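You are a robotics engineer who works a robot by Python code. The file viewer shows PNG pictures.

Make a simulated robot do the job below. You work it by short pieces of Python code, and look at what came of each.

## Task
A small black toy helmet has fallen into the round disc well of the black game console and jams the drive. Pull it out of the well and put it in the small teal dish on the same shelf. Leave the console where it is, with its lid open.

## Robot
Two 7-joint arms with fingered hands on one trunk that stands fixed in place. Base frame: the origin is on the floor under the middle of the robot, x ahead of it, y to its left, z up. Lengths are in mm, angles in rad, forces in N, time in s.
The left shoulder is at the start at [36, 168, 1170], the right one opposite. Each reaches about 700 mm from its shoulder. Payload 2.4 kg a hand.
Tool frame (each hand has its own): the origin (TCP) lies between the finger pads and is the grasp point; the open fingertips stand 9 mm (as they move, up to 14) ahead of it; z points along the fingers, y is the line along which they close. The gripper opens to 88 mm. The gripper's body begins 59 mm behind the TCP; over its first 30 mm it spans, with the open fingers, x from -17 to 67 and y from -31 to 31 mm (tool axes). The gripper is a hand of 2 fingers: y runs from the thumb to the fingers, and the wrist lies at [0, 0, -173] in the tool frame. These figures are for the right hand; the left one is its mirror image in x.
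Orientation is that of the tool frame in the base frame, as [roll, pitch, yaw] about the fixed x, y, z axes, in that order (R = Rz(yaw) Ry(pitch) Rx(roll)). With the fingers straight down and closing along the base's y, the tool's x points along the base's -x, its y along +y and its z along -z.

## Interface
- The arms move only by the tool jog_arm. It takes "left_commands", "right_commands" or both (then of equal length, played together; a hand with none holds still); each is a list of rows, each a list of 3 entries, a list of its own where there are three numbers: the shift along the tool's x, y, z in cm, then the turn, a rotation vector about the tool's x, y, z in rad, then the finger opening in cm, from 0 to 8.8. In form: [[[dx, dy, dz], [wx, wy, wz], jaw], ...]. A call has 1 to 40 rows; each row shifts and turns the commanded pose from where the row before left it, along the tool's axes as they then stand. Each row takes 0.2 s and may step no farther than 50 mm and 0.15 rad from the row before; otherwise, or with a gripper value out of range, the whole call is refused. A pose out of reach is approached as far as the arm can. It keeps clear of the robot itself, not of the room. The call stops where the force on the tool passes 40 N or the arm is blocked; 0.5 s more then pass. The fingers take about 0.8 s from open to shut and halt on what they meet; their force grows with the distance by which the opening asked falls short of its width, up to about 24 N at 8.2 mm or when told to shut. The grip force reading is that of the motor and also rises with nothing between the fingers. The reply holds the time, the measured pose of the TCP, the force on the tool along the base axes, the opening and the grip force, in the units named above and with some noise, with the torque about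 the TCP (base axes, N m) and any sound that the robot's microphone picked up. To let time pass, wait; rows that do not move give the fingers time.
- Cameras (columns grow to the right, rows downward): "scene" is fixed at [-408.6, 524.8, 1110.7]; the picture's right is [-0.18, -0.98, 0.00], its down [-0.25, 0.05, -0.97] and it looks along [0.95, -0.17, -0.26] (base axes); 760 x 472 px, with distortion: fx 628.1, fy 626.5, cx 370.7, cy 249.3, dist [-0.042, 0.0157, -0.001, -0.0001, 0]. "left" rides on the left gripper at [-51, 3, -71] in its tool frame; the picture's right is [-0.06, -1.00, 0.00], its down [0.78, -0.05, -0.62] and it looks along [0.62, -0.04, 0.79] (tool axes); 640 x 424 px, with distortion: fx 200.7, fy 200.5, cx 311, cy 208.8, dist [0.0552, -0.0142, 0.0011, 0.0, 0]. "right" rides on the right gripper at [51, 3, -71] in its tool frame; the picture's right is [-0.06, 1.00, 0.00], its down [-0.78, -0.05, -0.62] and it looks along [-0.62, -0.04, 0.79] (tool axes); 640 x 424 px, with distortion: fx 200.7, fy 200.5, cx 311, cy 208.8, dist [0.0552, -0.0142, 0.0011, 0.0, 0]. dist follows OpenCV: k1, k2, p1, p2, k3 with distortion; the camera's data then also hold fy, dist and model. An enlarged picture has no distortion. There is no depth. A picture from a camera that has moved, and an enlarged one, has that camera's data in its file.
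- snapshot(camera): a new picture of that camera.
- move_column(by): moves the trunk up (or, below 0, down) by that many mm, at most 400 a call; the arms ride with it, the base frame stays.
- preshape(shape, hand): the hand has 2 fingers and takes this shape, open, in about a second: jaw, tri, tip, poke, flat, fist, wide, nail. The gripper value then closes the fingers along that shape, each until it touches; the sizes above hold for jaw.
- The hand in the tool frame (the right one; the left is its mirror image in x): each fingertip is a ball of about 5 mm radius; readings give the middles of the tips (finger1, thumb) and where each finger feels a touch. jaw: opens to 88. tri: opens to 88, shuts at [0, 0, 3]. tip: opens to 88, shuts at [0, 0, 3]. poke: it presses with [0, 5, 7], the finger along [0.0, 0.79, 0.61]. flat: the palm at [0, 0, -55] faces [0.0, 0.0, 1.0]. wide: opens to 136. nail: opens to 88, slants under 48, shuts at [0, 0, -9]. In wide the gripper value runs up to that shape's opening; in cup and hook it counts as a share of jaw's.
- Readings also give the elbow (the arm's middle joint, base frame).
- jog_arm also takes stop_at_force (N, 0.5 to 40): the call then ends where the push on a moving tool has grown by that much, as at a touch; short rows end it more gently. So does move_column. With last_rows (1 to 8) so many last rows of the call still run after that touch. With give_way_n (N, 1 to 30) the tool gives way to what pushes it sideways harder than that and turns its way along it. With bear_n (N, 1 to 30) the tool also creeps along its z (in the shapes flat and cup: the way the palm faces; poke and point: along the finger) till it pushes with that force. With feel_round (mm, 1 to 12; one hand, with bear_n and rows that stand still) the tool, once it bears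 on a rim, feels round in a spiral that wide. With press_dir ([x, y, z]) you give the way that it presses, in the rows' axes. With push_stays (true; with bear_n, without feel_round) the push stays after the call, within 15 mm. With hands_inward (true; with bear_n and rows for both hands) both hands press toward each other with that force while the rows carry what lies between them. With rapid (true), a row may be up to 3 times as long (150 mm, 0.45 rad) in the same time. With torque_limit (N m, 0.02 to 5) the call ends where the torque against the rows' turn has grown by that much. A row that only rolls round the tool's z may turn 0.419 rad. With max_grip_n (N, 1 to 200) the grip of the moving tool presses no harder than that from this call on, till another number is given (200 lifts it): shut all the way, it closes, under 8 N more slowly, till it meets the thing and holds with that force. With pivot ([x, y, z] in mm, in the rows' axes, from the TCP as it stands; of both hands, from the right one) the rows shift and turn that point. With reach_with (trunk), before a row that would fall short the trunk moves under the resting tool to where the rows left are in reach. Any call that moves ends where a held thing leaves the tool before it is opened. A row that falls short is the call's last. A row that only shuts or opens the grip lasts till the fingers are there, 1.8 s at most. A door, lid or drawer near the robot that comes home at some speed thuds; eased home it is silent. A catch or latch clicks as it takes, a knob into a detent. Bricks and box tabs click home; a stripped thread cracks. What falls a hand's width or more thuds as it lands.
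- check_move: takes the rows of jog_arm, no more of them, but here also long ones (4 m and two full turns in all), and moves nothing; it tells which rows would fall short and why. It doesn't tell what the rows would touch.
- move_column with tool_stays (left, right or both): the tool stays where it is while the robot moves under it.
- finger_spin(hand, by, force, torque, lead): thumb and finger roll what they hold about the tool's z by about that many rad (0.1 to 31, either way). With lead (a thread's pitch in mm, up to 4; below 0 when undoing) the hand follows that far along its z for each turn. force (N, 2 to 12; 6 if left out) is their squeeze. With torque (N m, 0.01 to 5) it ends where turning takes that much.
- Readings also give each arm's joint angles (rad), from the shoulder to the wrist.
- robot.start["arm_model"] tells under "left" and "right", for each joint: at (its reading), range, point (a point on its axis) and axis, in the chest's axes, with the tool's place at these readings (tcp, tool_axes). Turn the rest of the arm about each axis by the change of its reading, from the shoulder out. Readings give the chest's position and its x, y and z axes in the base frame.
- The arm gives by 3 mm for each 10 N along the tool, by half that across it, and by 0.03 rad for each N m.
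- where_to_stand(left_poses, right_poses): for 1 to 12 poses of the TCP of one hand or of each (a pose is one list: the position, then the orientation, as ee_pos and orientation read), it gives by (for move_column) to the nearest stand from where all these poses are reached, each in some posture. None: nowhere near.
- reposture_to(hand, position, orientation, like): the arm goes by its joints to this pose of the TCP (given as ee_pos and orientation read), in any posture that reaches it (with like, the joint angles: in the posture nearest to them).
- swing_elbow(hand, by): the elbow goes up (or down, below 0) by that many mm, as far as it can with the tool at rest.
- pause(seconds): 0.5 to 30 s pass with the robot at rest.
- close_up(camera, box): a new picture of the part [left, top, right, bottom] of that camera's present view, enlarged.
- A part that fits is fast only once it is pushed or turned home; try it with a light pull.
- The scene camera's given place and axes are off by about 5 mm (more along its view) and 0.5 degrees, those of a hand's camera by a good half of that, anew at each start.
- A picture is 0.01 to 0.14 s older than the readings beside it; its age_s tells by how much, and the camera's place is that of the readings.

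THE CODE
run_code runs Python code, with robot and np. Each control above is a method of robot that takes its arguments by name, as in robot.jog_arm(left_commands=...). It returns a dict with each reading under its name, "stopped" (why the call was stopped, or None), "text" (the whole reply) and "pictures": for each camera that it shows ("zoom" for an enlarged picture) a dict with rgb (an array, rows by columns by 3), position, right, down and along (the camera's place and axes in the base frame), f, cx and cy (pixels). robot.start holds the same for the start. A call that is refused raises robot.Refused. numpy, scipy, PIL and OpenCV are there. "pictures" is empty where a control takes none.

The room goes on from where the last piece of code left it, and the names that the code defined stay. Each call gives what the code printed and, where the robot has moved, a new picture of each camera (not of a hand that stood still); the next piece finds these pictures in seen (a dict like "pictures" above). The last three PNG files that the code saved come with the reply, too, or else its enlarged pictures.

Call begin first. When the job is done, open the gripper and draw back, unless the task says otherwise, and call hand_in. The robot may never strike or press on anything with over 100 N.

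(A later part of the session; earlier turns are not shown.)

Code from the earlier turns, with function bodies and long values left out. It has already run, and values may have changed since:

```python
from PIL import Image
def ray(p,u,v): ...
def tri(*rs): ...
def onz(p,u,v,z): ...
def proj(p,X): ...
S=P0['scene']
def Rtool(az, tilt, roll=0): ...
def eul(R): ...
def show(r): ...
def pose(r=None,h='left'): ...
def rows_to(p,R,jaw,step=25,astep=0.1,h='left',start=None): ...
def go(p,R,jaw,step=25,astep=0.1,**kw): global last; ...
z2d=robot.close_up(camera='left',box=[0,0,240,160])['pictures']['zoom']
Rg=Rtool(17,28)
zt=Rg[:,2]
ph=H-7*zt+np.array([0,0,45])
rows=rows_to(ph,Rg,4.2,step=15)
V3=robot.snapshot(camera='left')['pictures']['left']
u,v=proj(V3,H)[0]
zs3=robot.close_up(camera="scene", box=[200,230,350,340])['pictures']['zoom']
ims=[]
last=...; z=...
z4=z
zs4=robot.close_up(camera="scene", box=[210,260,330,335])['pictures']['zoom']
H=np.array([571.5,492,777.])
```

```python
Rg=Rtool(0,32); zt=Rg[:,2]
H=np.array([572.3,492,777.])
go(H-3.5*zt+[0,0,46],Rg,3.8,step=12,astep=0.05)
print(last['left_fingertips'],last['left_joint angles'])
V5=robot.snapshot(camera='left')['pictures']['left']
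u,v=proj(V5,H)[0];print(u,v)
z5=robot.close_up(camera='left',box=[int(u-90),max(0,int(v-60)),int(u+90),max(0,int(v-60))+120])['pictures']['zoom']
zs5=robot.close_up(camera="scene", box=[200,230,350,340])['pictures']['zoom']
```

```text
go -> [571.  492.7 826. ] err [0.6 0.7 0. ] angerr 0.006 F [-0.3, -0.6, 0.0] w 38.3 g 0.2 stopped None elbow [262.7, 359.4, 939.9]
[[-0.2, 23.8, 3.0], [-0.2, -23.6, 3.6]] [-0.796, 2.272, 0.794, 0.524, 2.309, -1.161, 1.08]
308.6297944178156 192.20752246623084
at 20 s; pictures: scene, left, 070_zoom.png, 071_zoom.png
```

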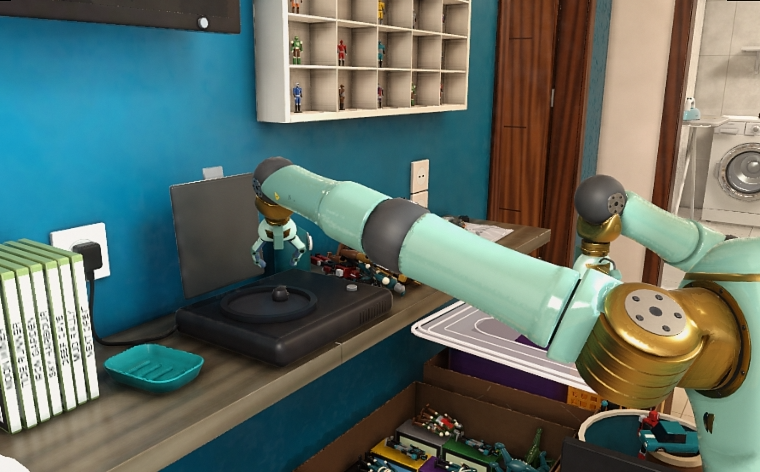

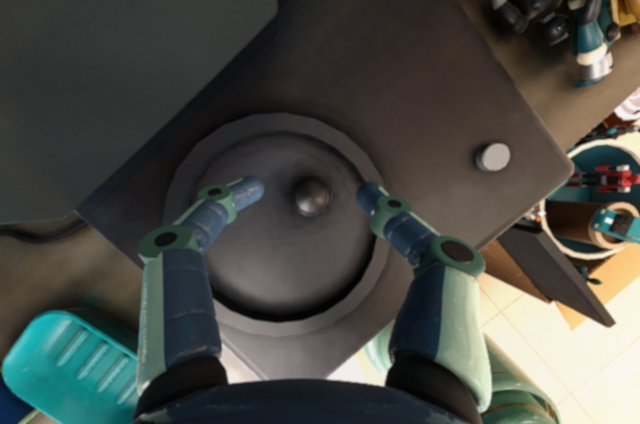

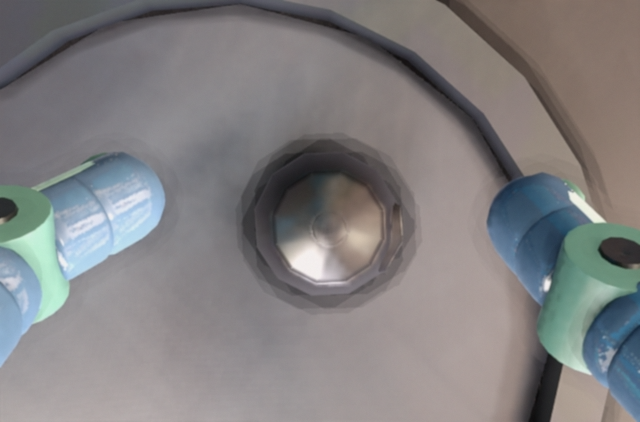

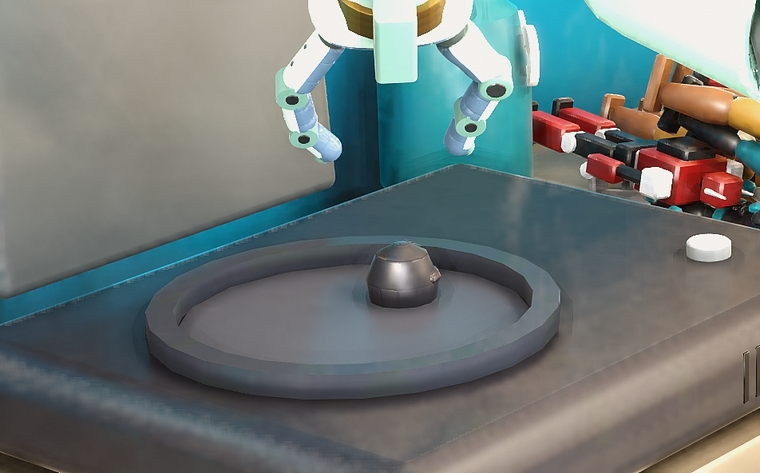

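```python
pp,RR=pose()
tips=np.array([pp+RR@np.array(t) for t in last['left_fingertips']])
print('tips',tips,proj(z5,tips),proj(zs5,tips))
print('tips seen', onz(z5,123,195,tips[0,2]),onz(z5,531,216,tips[1,2]))
print('apex',tri(ray(z5,330,229),ray(z4,343,173)),onz(z5,330,229,791),'centre',onz(z5,328,223,776))
print('tri scene tips',tri(ray(z5,123,195),ray(zs5,328,149)),tri(ray(z5,531,216),ray(zs5,457,142)),'apex',tri(ray(z5,330,229),ray(zs5,403,244)))
```

```text
tips [[572.8 516.5 823.4]
 [573.1 469.1 823.2]] [[137.9 208.2]
 [507.6 224.9]] [[345.5 159.2]
 [472.  153.3]]
tips seen [574.3 518.4 823.4] [574.4 466.1 823.2]
apex (array([570.2, 491.8, 795. ]), [0.9, 0.9]) [569.7 490.8 791. ] centre [570.  490.6 776. ]
tri scene tips (array([574.5, 520.3, 826.6]), [2.7, 2.7]) (array([574.4, 471.4, 828.7]), [3.4, 3.4]) apex (array([569.7, 493.6, 789.8]), [2.9, 2.9])
at 20 s; pictures: none, as the robot has not moved
```

```python
go([567,491.7,798],Rg,3.8,step=8,stop_at_force=3)
print(last['left_fingertips'])
V6=robot.snapshot(camera='left')['pictures']['left']
z6=robot.close_up(camera='left',box=[220,130,400,250])['pictures']['zoom']
zs6=robot.close_up(camera="scene", box=[225,250,335,320])['pictures']['zoom']
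```

```text
go -> [568.9 491.9 799.1] err [1.9 0.2 1.1] angerr 0.004 F [-0.2, 0.2, -0.2] w 38.3 g 0.0 stopped None elbow [249.6, 377.6, 936.3]
[[-0.2, 23.8, 3.0], [-0.2, -23.6, 3.6]]
at 22 s; pictures: scene, left, 075_zoom.png, 076_zoom.png
```

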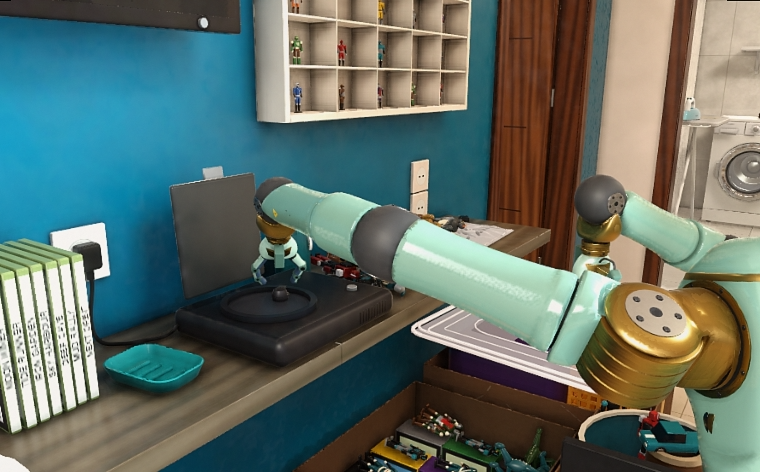

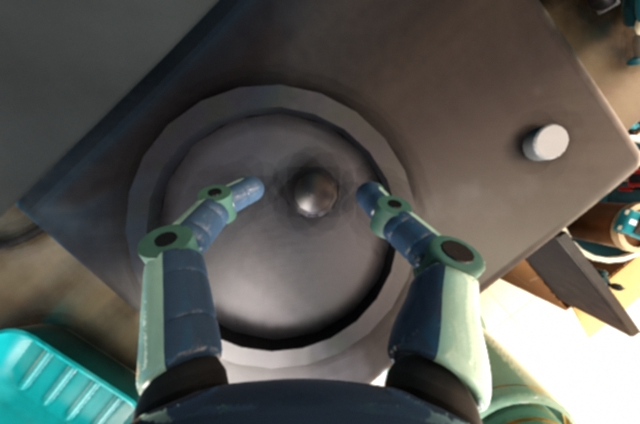

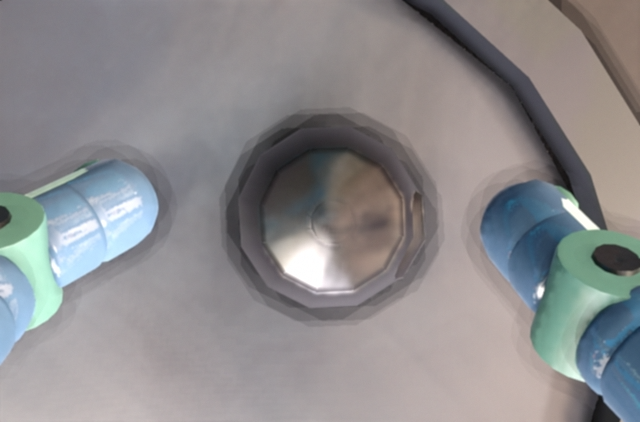

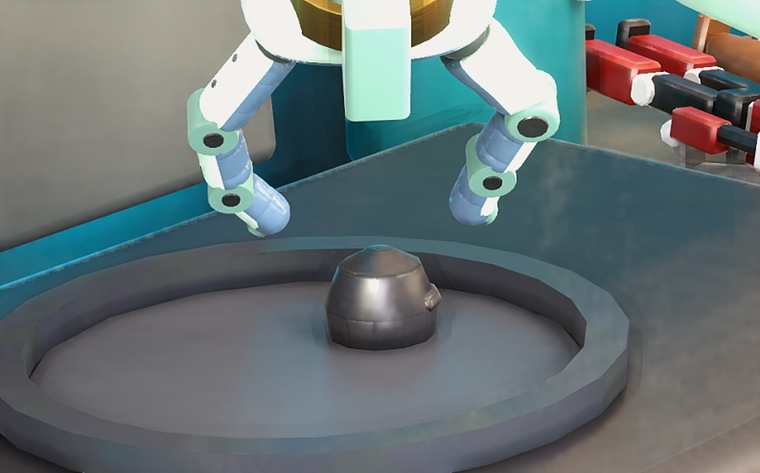

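```python
pp,RR=pose()
print('tips seen', onz(z6,118,203,799),onz(z6,523,224,799),'centre',onz(z6,330,216,776))
go([568,490.3,774.5],Rg,3.8,step=4,stop_at_force=2.5)
print(last['text'])
z7=robot.close_up(camera='left',box=[220,130,400,250])['pictures']['zoom']
zs7=robot.close_up(camera="scene", box=[225,255,335,325])['pictures']['zoom']
```

```text
tips seen [570.9 517.6 799. ] [571.  467.8 799. ] centre [570.1 490.9 776. ]
go -> [568.2 491.  775.7] err [0.2 0.7 1.2] angerr 0.003 F [-0.2, 0.4, -0.4] w 38.3 g 0.1 stopped None elbow [247.6, 382.4, 930.1]
time: 23.9
left_ee_pos: [568.2, 491.0, 775.7]
left_orientation: [3.139, 0.558, 3.138]
left_force: [-0.2, 0.4, -0.4]
left_ft_torque: [0.02, -0.03, 0.04]
left_width: 38.3
left_grasp_force: 0.1
left_shape: jaw
left_fingertips: [[-0.2, 23.8, 3.0], [-0.2, -23.6, 3.6]]
left_joint angles: [-0.803, 2.166, 0.757, 0.757, 2.255, -0.983, 1.154]
left_elbow: [247.6, 382.4, 930.1]
right_ee_pos: [350.6, 68.0, 785.5]
right_orientation: [-3.141, -0.002, 3.141]
right_force: [0.2, -0.3, 0.1]
right_ft_torque: [-0.01, -0.03, -0.01]
right_width: 88.3
right_grasp_force: 0.0
right_shape: jaw
right_fingertips: [[0.5, 49.2, 3.8], [0.1, -49.4, 2.7]]
right_joint angles: [1.754, 0.065, -1.138, 1.829, 1.585, -2.009, 0.176]
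right_elbow: [360.9, -161.3, 853.9]
left joints allow a turn about the tool's z of: [4.189, -1.92]
trunk travel left (down, up): [-100.0, 750.0]
chest position: [72.1, 1.8, 872.5]
chest axes: [[0.9607, -0.0005, -0.2775], [0.0, 1.0, -0.0019], [0.2775, 0.0019, 0.9607]]
at 24 s; pictures: scene, left, 079_zoom.png, 080_zoom.png
```

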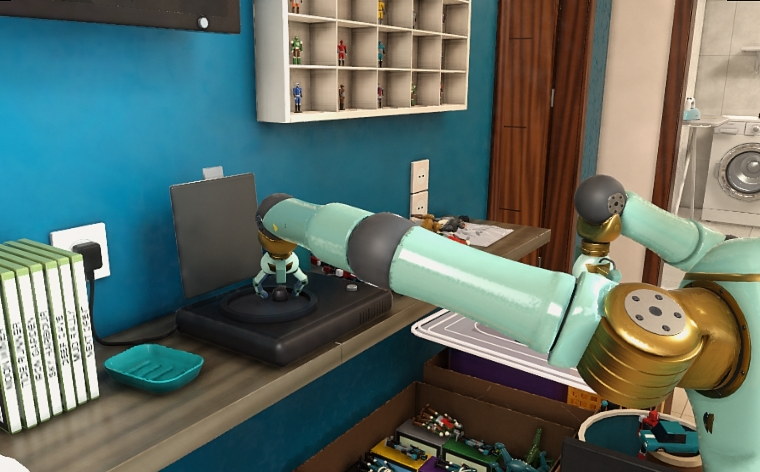

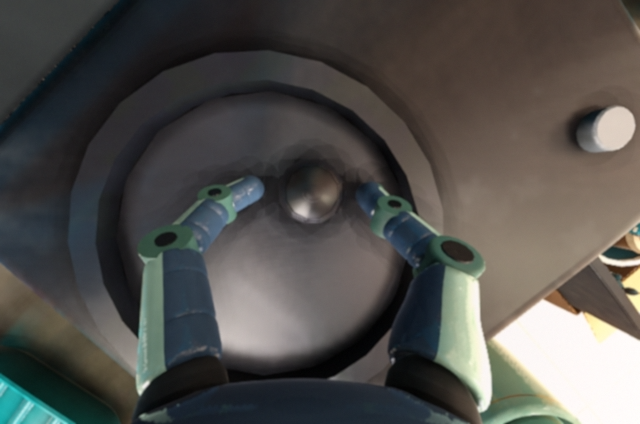

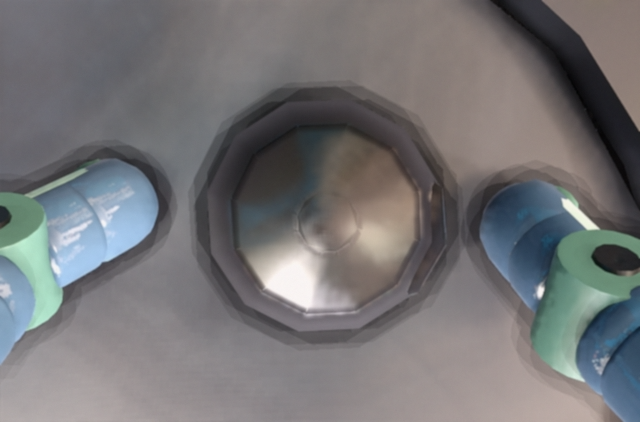

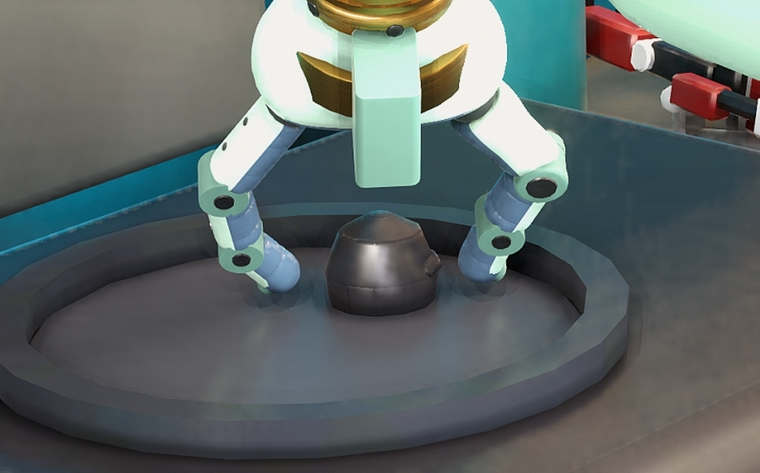

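```python
d=Rg.T@np.array([0,-0.6,-1.2])/10
last=robot.jog_arm(left_commands=[[list(map(float,d)),[0,0,0],3.8]],stop_at_force=2.5)
print(last['left_ee_pos'],last['left_force'],last['stopped'])
last=robot.jog_arm(left_commands=[[[0,0,0],[0,0,0],0.0],[[0,0,0],[0,0,0],0.0],[[0,0,0],[0,0,0],0.0]],max_grip_n=7)
print('\n'.join(l for l in last['text'].split('\n') if not l.startswith('right')))
z8=robot.close_up(camera='left',box=[220,130,400,250])['pictures']['zoom']
zs8=robot.close_up(camera="scene", box=[225,255,335,325])['pictures']['zoom']
```

```text
[567.5, 489.8, 774.8] [0.0, 0.4, -0.2] None
time: 25.8
left_ee_pos: [567.3, 489.7, 774.3]
left_orientation: [3.139, 0.558, 3.138]
left_force: [-0.5, 0.5, -0.1]
left_mean force: [-0.13, -0.08, 0.27]
left_ft_torque: [0.01, -0.04, 0.02]
left_width: 23.1
left_grasp_force: 7.2
left_shape: jaw
left_fingertips: [[-0.5, 16.3, 3.2], [0.1, -14.9, 2.5]]
left_touch: [[-0.4, 13.1, 2.8], [0.7, -12.7, 1.8]]
left_joint angles: [-0.805, 2.164, 0.756, 0.761, 2.253, -0.979, 1.155]
left_elbow: [247.6, 382.4, 930.1]
left joints allow a turn about the tool's z of: [4.189, -1.92]
trunk travel left (down, up): [-100.0, 750.0]
chest position: [72.1, 1.8, 872.5]
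chest axes: [[0.9607, -0.0005, -0.2775], [0.0, 1.0, -0.0019], [0.2775, 0.0019, 0.9607]]
at 26 s; pictures: scene, left, 084_zoom.png, 085_zoom.png
```

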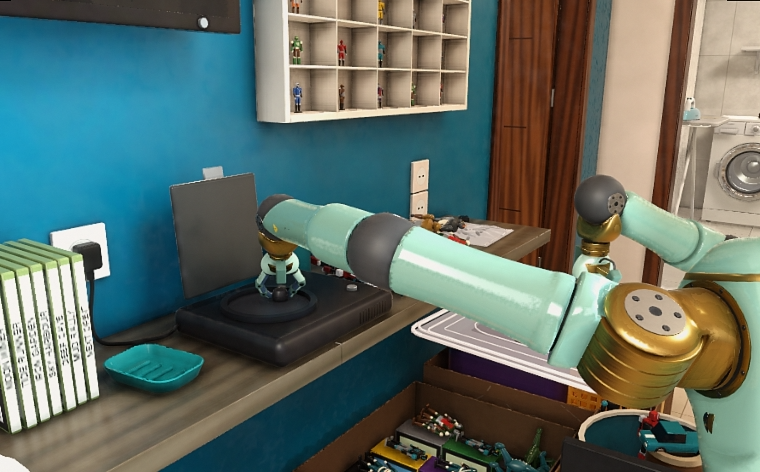

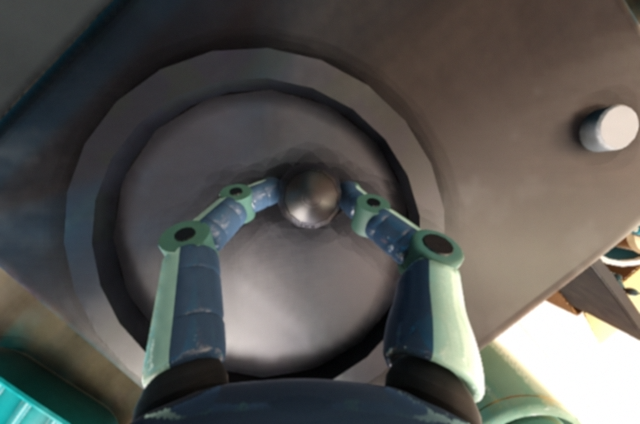

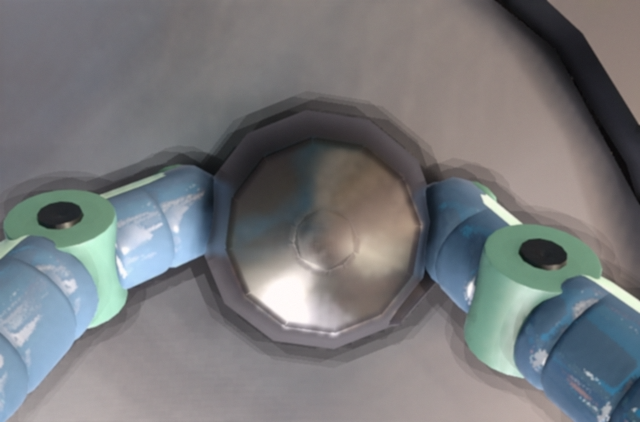

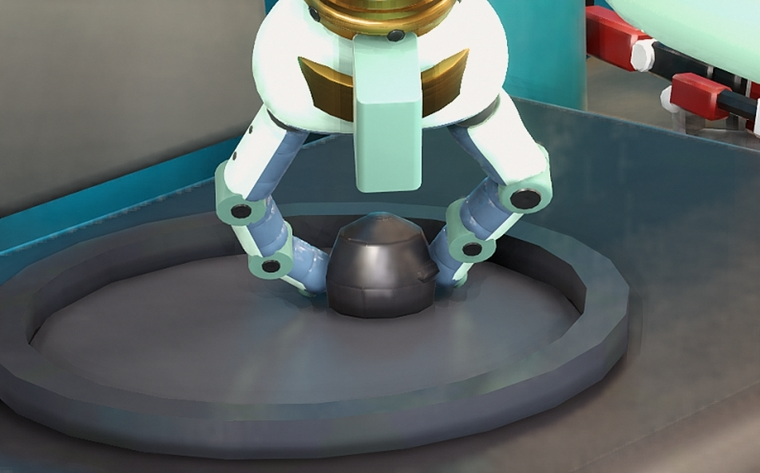

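```python
pg,Rg_=pose()
go(pg+[0,0,30],Rg_,0.0,step=4,stop_at_force=6)
print('\n'.join(l for l in last['text'].split('\n') if not l.startswith('right')))
z9=robot.close_up(camera='left',box=[220,130,400,250])['pictures']['zoom']
zs9=robot.close_up(camera="scene", box=[215,245,345,325])['pictures']['zoom']
```

```text
go -> [566.4 489.9 803.2] err [-0.9  0.2 -1.1] angerr 0.006 F [0.7, 0.4, -0.2] w 22.9 g 7.1 stopped None elbow [247.6, 376.4, 939.4]
time: 27.8
left_ee_pos: [566.4, 489.9, 803.2]
left_orientation: [-3.141, 0.563, 3.14]
left_force: [0.7, 0.4, -0.2]
left_ft_torque: [0.01, 0.01, -0.01]
left_width: 22.9
left_grasp_force: 7.1
left_shape: jaw
left_fingertips: [[-0.5, 16.3, 3.2], [0.1, -14.9, 2.5]]
left_touch: [[0.4, 13.0, 3.2], [0.9, -11.9, 1.6]]
left_joint angles: [-0.749, 2.185, 0.759, 0.724, 2.246, -1.047, 1.155]
left_elbow: [247.6, 376.4, 939.4]
left joints allow a turn about the tool's z of: [4.189, -1.92]
trunk travel left (down, up): [-100.0, 750.0]
chest position: [72.1, 1.8, 872.6]
chest axes: [[0.9607, -0.0005, -0.2774], [0.0, 1.0, -0.0019], [0.2774, 0.0018, 0.9607]]
at 28 s; pictures: scene, left, 088_zoom.png, 089_zoom.png
```

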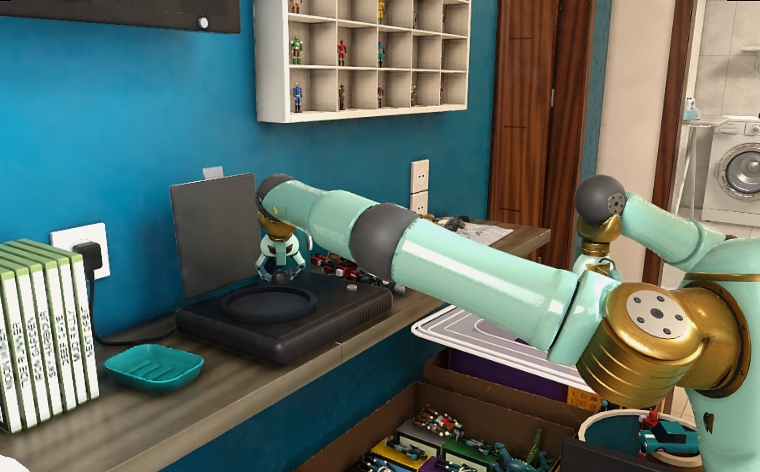

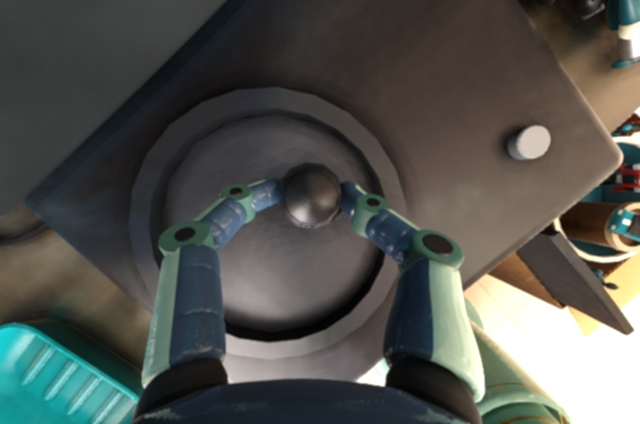

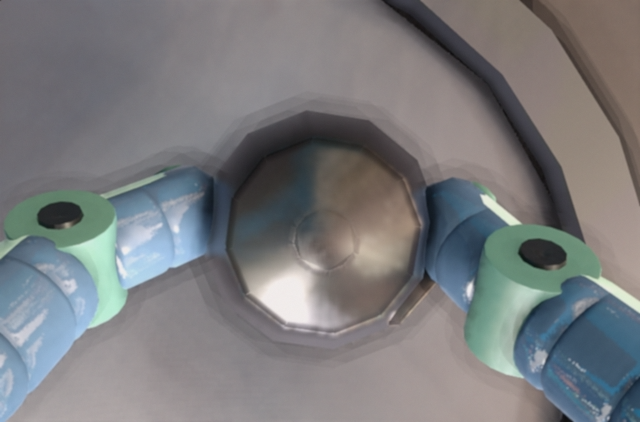

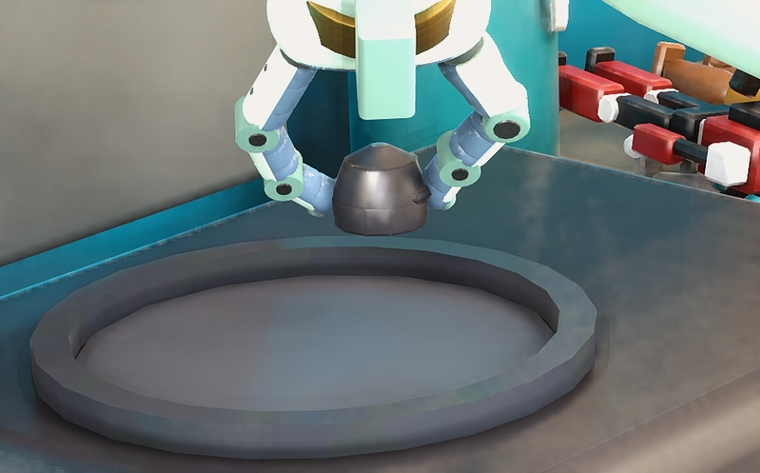

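```python
Ra=Rtool(22,32); Rd=Rtool(47,32)
pa=np.array([495,530,825.]); pd=np.array([401,662,805.])
print(robot.check_move(left_commands=rows_to(pa,Ra,0,12,0.06)+rows_to(pd,Rd,0,12,0.06,start=(pa,Ra))+rows_to(pd-[0,0,65],Rd,0,start=(pd,Rd)))['text'])
go(pa,Ra,0.0,step=12,astep=0.06)
if not last['stopped'] and last['left_width']>20:
    go(pd,Rd,0.0,step=12,astep=0.06)
print(last['left_touch'],last['left_joint angles'])
V10=robot.snapshot(camera='left')['pictures']['left']
z10=robot.close_up(camera='left',box=[160,90,460,290])['pictures']['zoom']
zs10=robot.close_up(camera="scene", box=[60,270,260,400])['pictures']['zoom']
```

```text
every row is in reach
left fingertips at the last pose, as now bent (base frame): [[391.0, 674.0, 739.0], [413.0, 653.0, 740.0]]
go -> [496.2 529.7 826.2] err [ 1.2 -0.3  1.2] angerr 0.003 F [0.2, 0.1, -0.1] w 23.0 g 6.9 stopped None elbow [172.1, 413.5, 957.9]
go -> [400.6 662.9 807.8] err [-0.4  0.9  2.8] angerr 0.005 F [0.6, -0.2, -0.8] w 23.0 g 7.4 stopped None elbow [150.2, 424.0, 934.8]
[[0.3, 13.8, 3.2], [1.1, -12.1, 2.0]] [-0.211, 1.854, 0.37, 0.806, 1.731, -1.098, 1.777]
at 33 s; pictures: scene, left, 095_zoom.png, 096_zoom.png
```

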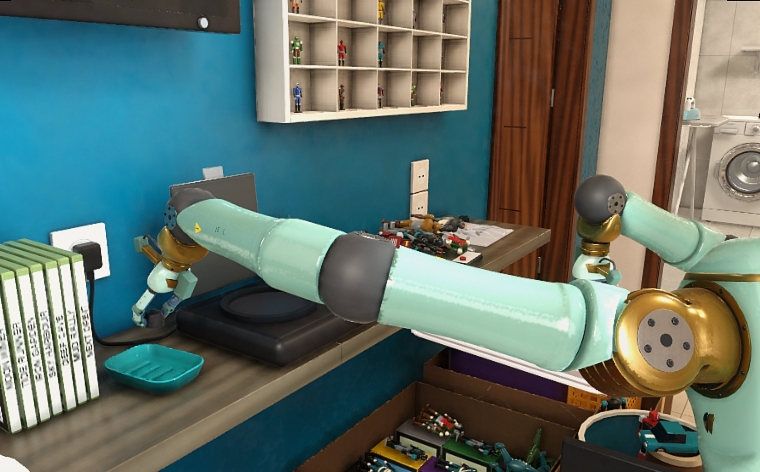

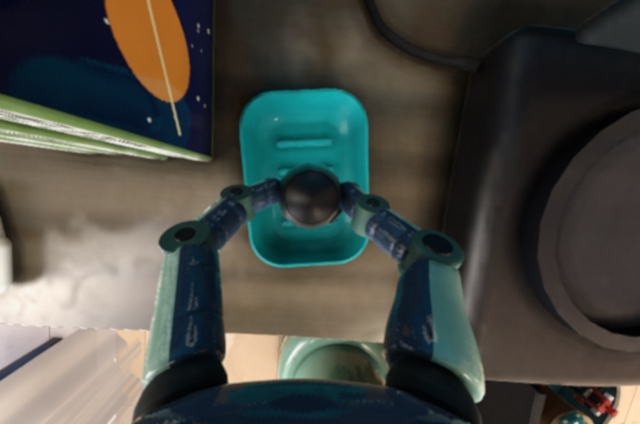

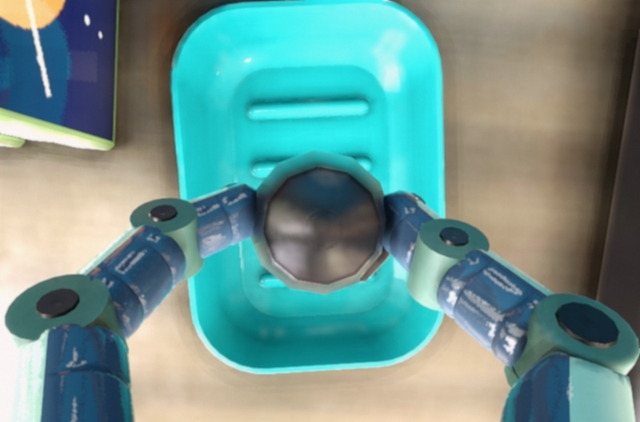

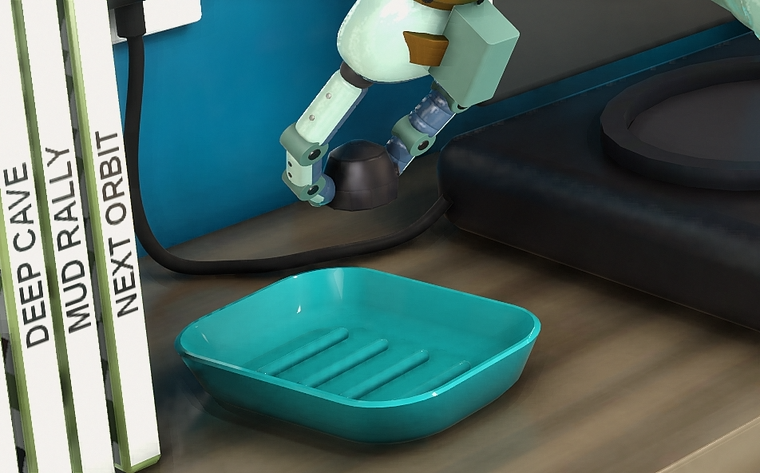

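```python
print('rib1',tri(ray(z10,253,110),ray(z2d,260,163)),tri(ray(z10,365,107),ray(z2d,374,148)))
c=onz(z10,314,195,736);print('dish centre',c)
pp,RR=pose()
hcen=onz(z10,319,221,pp[2]+1);print('helmet centre',hcen,'tcp',pp)
off=(hcen-pp)[:2]
tgt=c[:2]-off;print(tgt)
go([tgt[0],tgt[1],757],Rd,0.0,step=6,stop_at_force=2.5)
z11=robot.close_up(camera='left',box=[160,90,460,290])['pictures']['zoom']
zs11=robot.close_up(camera="scene", box=[90,310,220,400])['pictures']['zoom']
```

```text
rib1 (array([406.9, 707. , 736. ]), [0.4, 0.4]) (array([439.6, 682.1, 734.1]), [0.2, 0.2])
dish centre [404.5 669.6 736. ]
helmet centre [400.5 664.5 808.8] tcp [400.6 662.9 807.8]
[404.7 668. ]
go -> [402.9 666.7 755.2] err [-1.8 -1.3 -1.8] angerr 0.003 F [0.4, -0.2, -0.1] w 23.0 g 7.2 stopped None elbow [154.0, 427.1, 911.1]
at 36 s; pictures: scene, left, 099_zoom.png, 100_zoom.png
```

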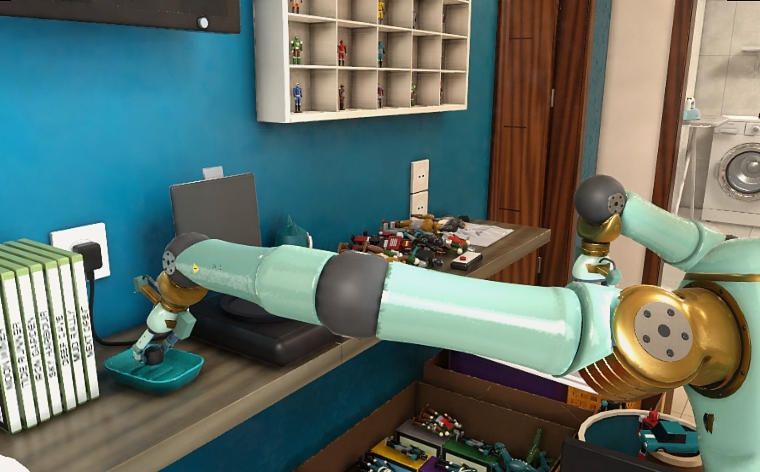

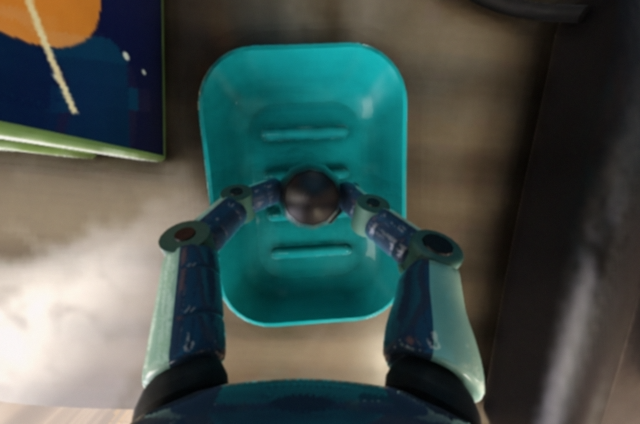

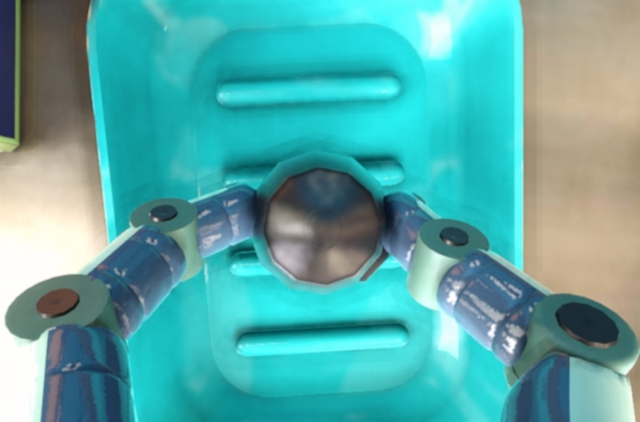

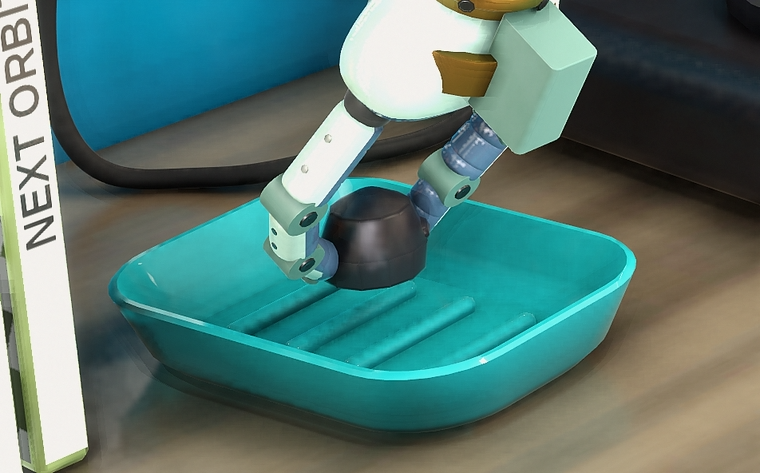

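```python
pp,RR=pose()
go(pp+[0,0.5,-20],RR,0.0,step=1.5,stop_at_force=1.5)
print('\n'.join(l for l in last['text'].split('\n') if not l.startswith('right')))
z12=robot.close_up(camera='left',box=[160,90,460,290])['pictures']['zoom']
zs12=robot.close_up(camera="scene", box=[90,310,220,400])['pictures']['zoom']
```

```text
go -> [405.7 669.  740. ] err [2.8 1.8 4.8] angerr 0.005 F [0.4, -0.8, 3.0] w 21.4 g 6.8 stopped stopped in row 13 (left hand): the force on the tool changed by as much as was asked; the commanded pose now lies on the row's line, as far along as the tool got elbow [155.1, 426.3, 908.1]
time: 38.6
left_ee_pos: [405.7, 669.0, 740.0]
left_orientation: [-3.14, 0.563, -2.32]
left_force: [0.4, -0.8, 3.0]
left_ft_torque: [-0.04, -0.04, 0.01]
left_width: 21.4
left_grasp_force: 6.8
left_shape: jaw
left_fingertips: [[0.2, 16.5, 3.6], [-0.6, -13.4, 2.1]]
left_touch: [[-0.2, 12.3, 3.1], [1.2, -10.9, 2.9]]
left_joint angles: [-0.443, 1.812, 0.391, 0.812, 1.824, -0.895, 1.785]
left_elbow: [155.1, 426.3, 908.1]
left joints allow a turn about the tool's z of: [4.712, -1.222]
trunk travel left (down, up): [-102.0, 747.0]
chest position: [71.4, 1.8, 872.6]
chest axes: [[0.9609, -0.0006, -0.2767], [0.0, 1.0, -0.0019], [0.2767, 0.0018, 0.9609]]
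stopped in row 13 (left hand): the force on the tool changed by as much as was asked; the commanded pose now lies on the row's line, as far along as the tool got
at 39 s; pictures: scene, left, 103_zoom.png, 104_zoom.png
```

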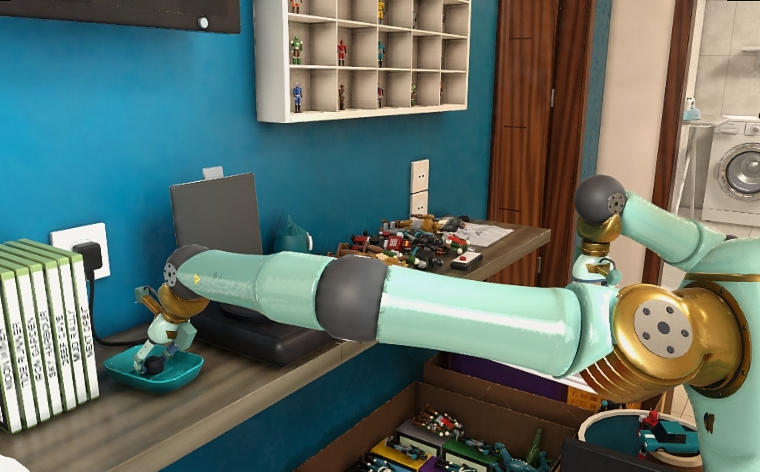

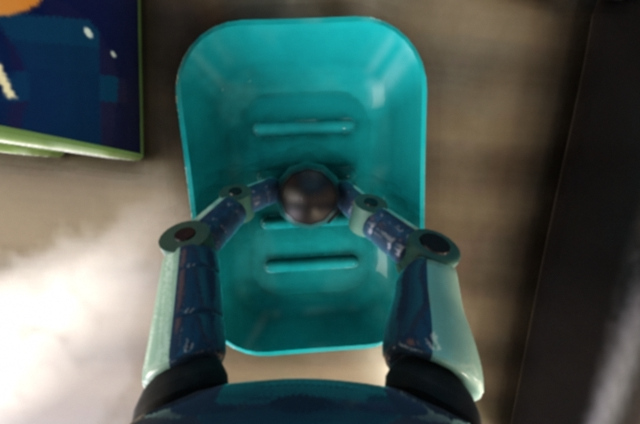

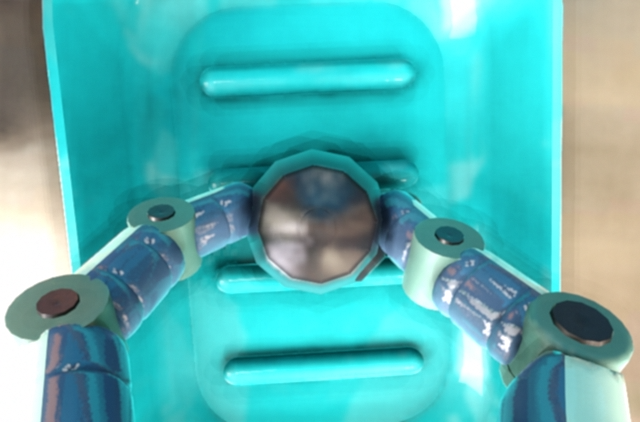

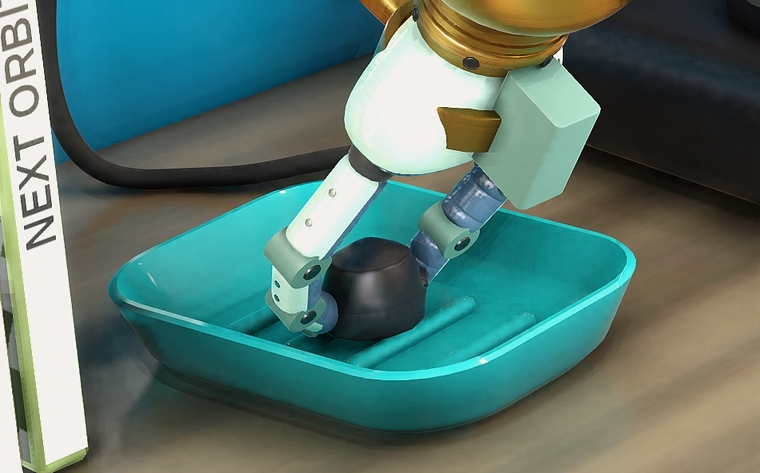

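```python
pp,RR=pose()
up=RR.T@np.array([0,0,0.07])
last=robot.jog_arm(left_commands=[[list(map(float,up)),[0,0,0],0.0],[[0,0,0],[0,0,0],2.4],[[0,0,0],[0,0,0],3.0],[[0,0,0],[0,0,0],3.6],[[0,0,0],[0,0,0],3.6]])
print(last['left_ee_pos'],last['left_force'],last['left_width'],last['stopped'],last.get('left_touch'))
z13=robot.close_up(camera='left',box=[160,90,460,290])['pictures']['zoom']
pp,RR=pose()
go(pp+[0,0,55],RR,3.6,step=5,stop_at_force=4)
z14=robot.close_up(camera='left',box=[160,90,460,290])['pictures']['zoom']
zs14=robot.close_up(camera="scene", box=[90,310,220,400])['pictures']['zoom']
```

```text
[405.1, 668.2, 740.0] [0.4, -0.2, 0.7] 36.0 None None
go -> [404.3 667.3 795.1] err [-0.8 -0.9  0.1] angerr 0.000 F [0.5, -0.3, 0.4] w 36.0 g 0.0 stopped None elbow [156.3, 423.1, 926.8]
at 43 s; pictures: scene, left, 107_zoom.png, 109_zoom.png, 110_zoom.png
```

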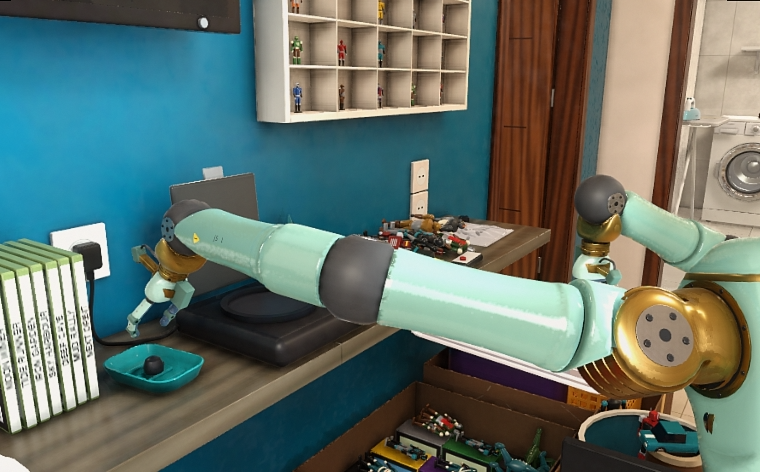

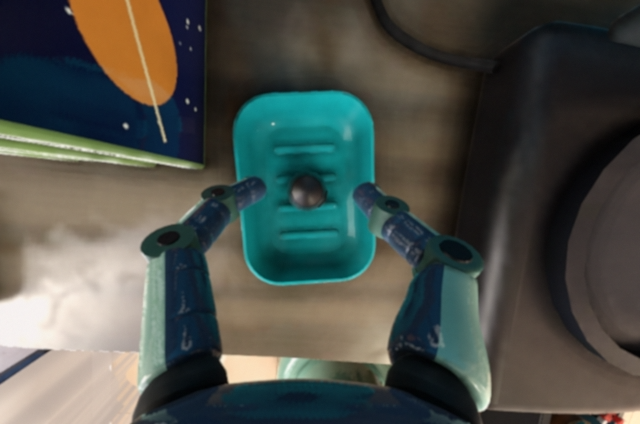

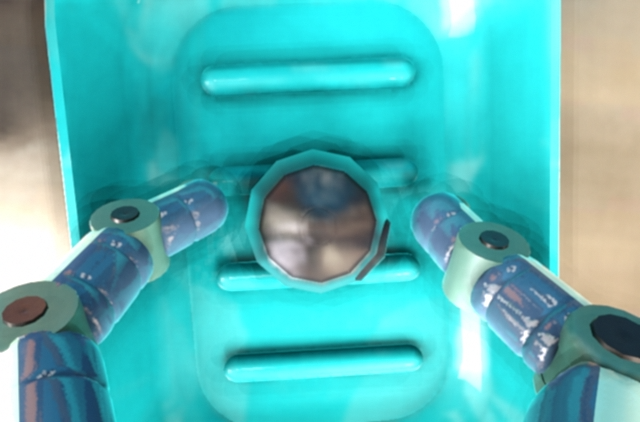

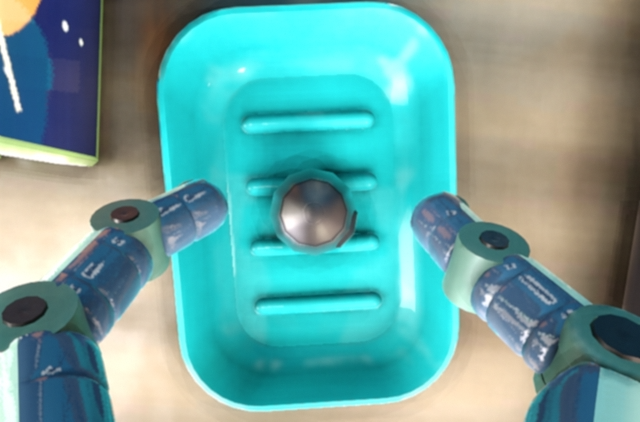

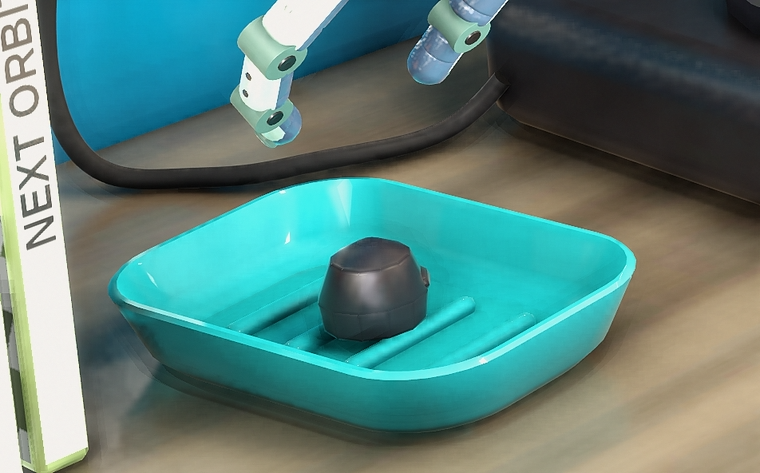

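```python
go([375,560,875],Rtool(44,33),3.6,step=15)
go([358,420,940],Rtool(40,35),8.8,step=20)
last=robot.pause(seconds=3)
Sf=robot.snapshot(camera='scene')['pictures']['scene']
a=S['rgb'][150:440,0:420];b=Sf['rgb'][150:440,0:420]
Image.fromarray(np.vstack([a,b])).resize((840,1160),Image.LANCZOS).save('cmp.png')
Image.fromarray(robot.close_up(camera="scene", box=[90,260,340,410])['pictures']['zoom']['rgb']).save('fin.png')
```

```text
go -> [375.5 560.  874.8] err [ 0.5  0.  -0.2] angerr 0.007 F [0.2, -0.2, 0.8] w 36.0 g 0.0 stopped None elbow [115.6, 437.9, 866.8]
go -> [357.4 422.1 938.3] err [-0.6  2.1 -1.7] angerr 0.008 F [0.7, -1.5, -0.3] w 87.6 g 0.1 stopped None elbow [92.4, 431.5, 925.5]
at 51 s; pictures: scene, left, cmp.png, fin.png
```

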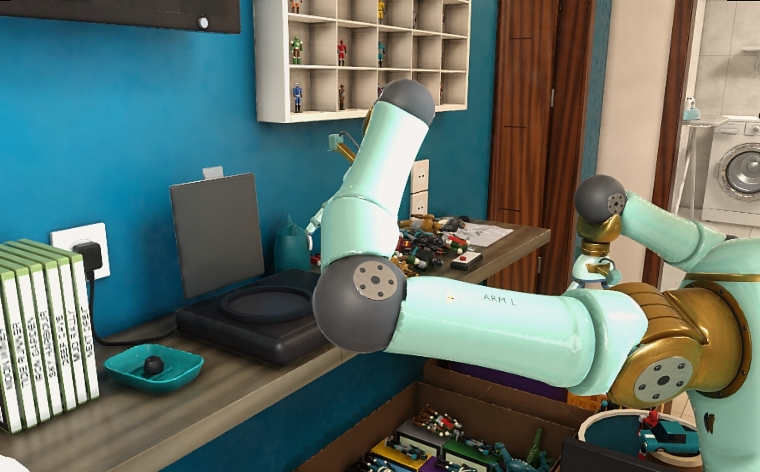

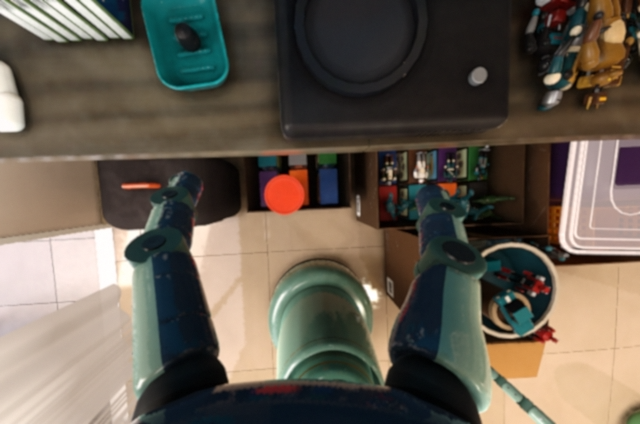

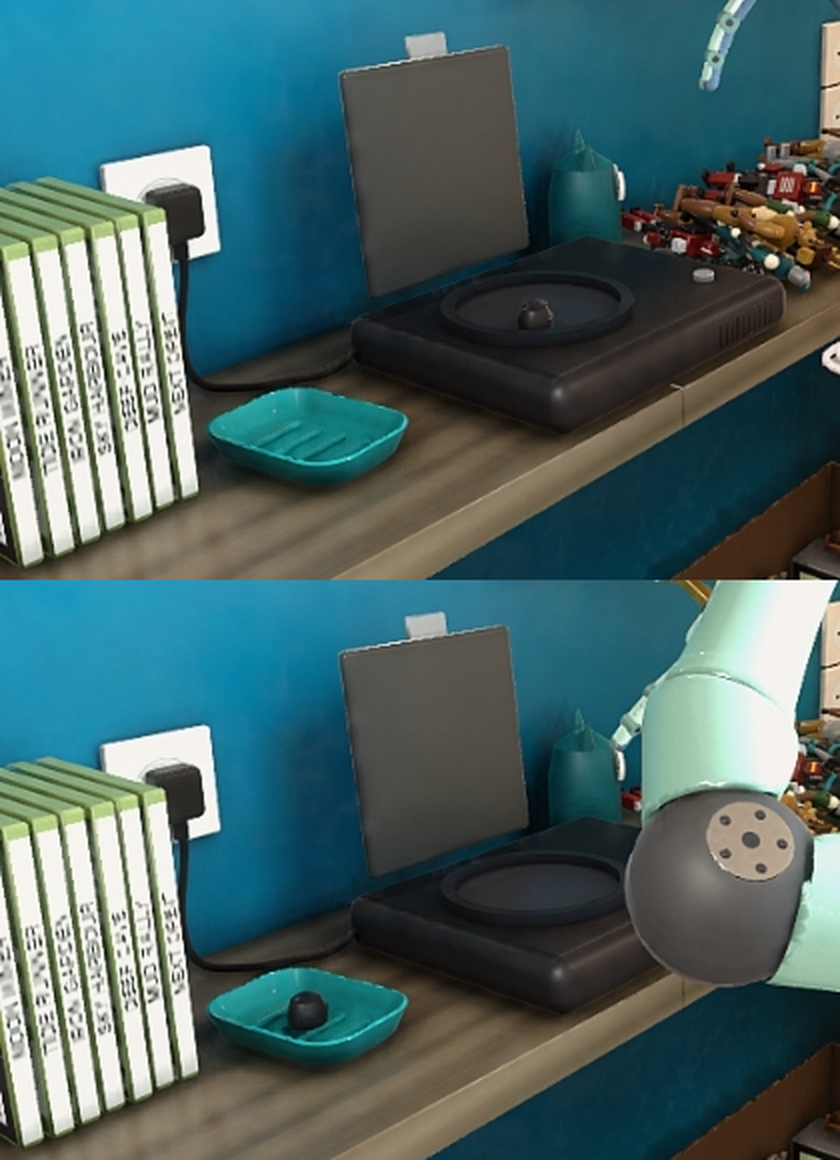

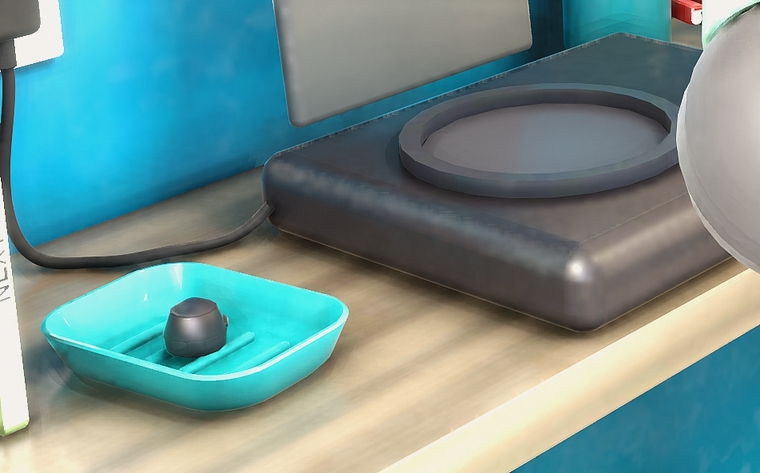

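Request:
hand_in()

```text
Handed in.
```

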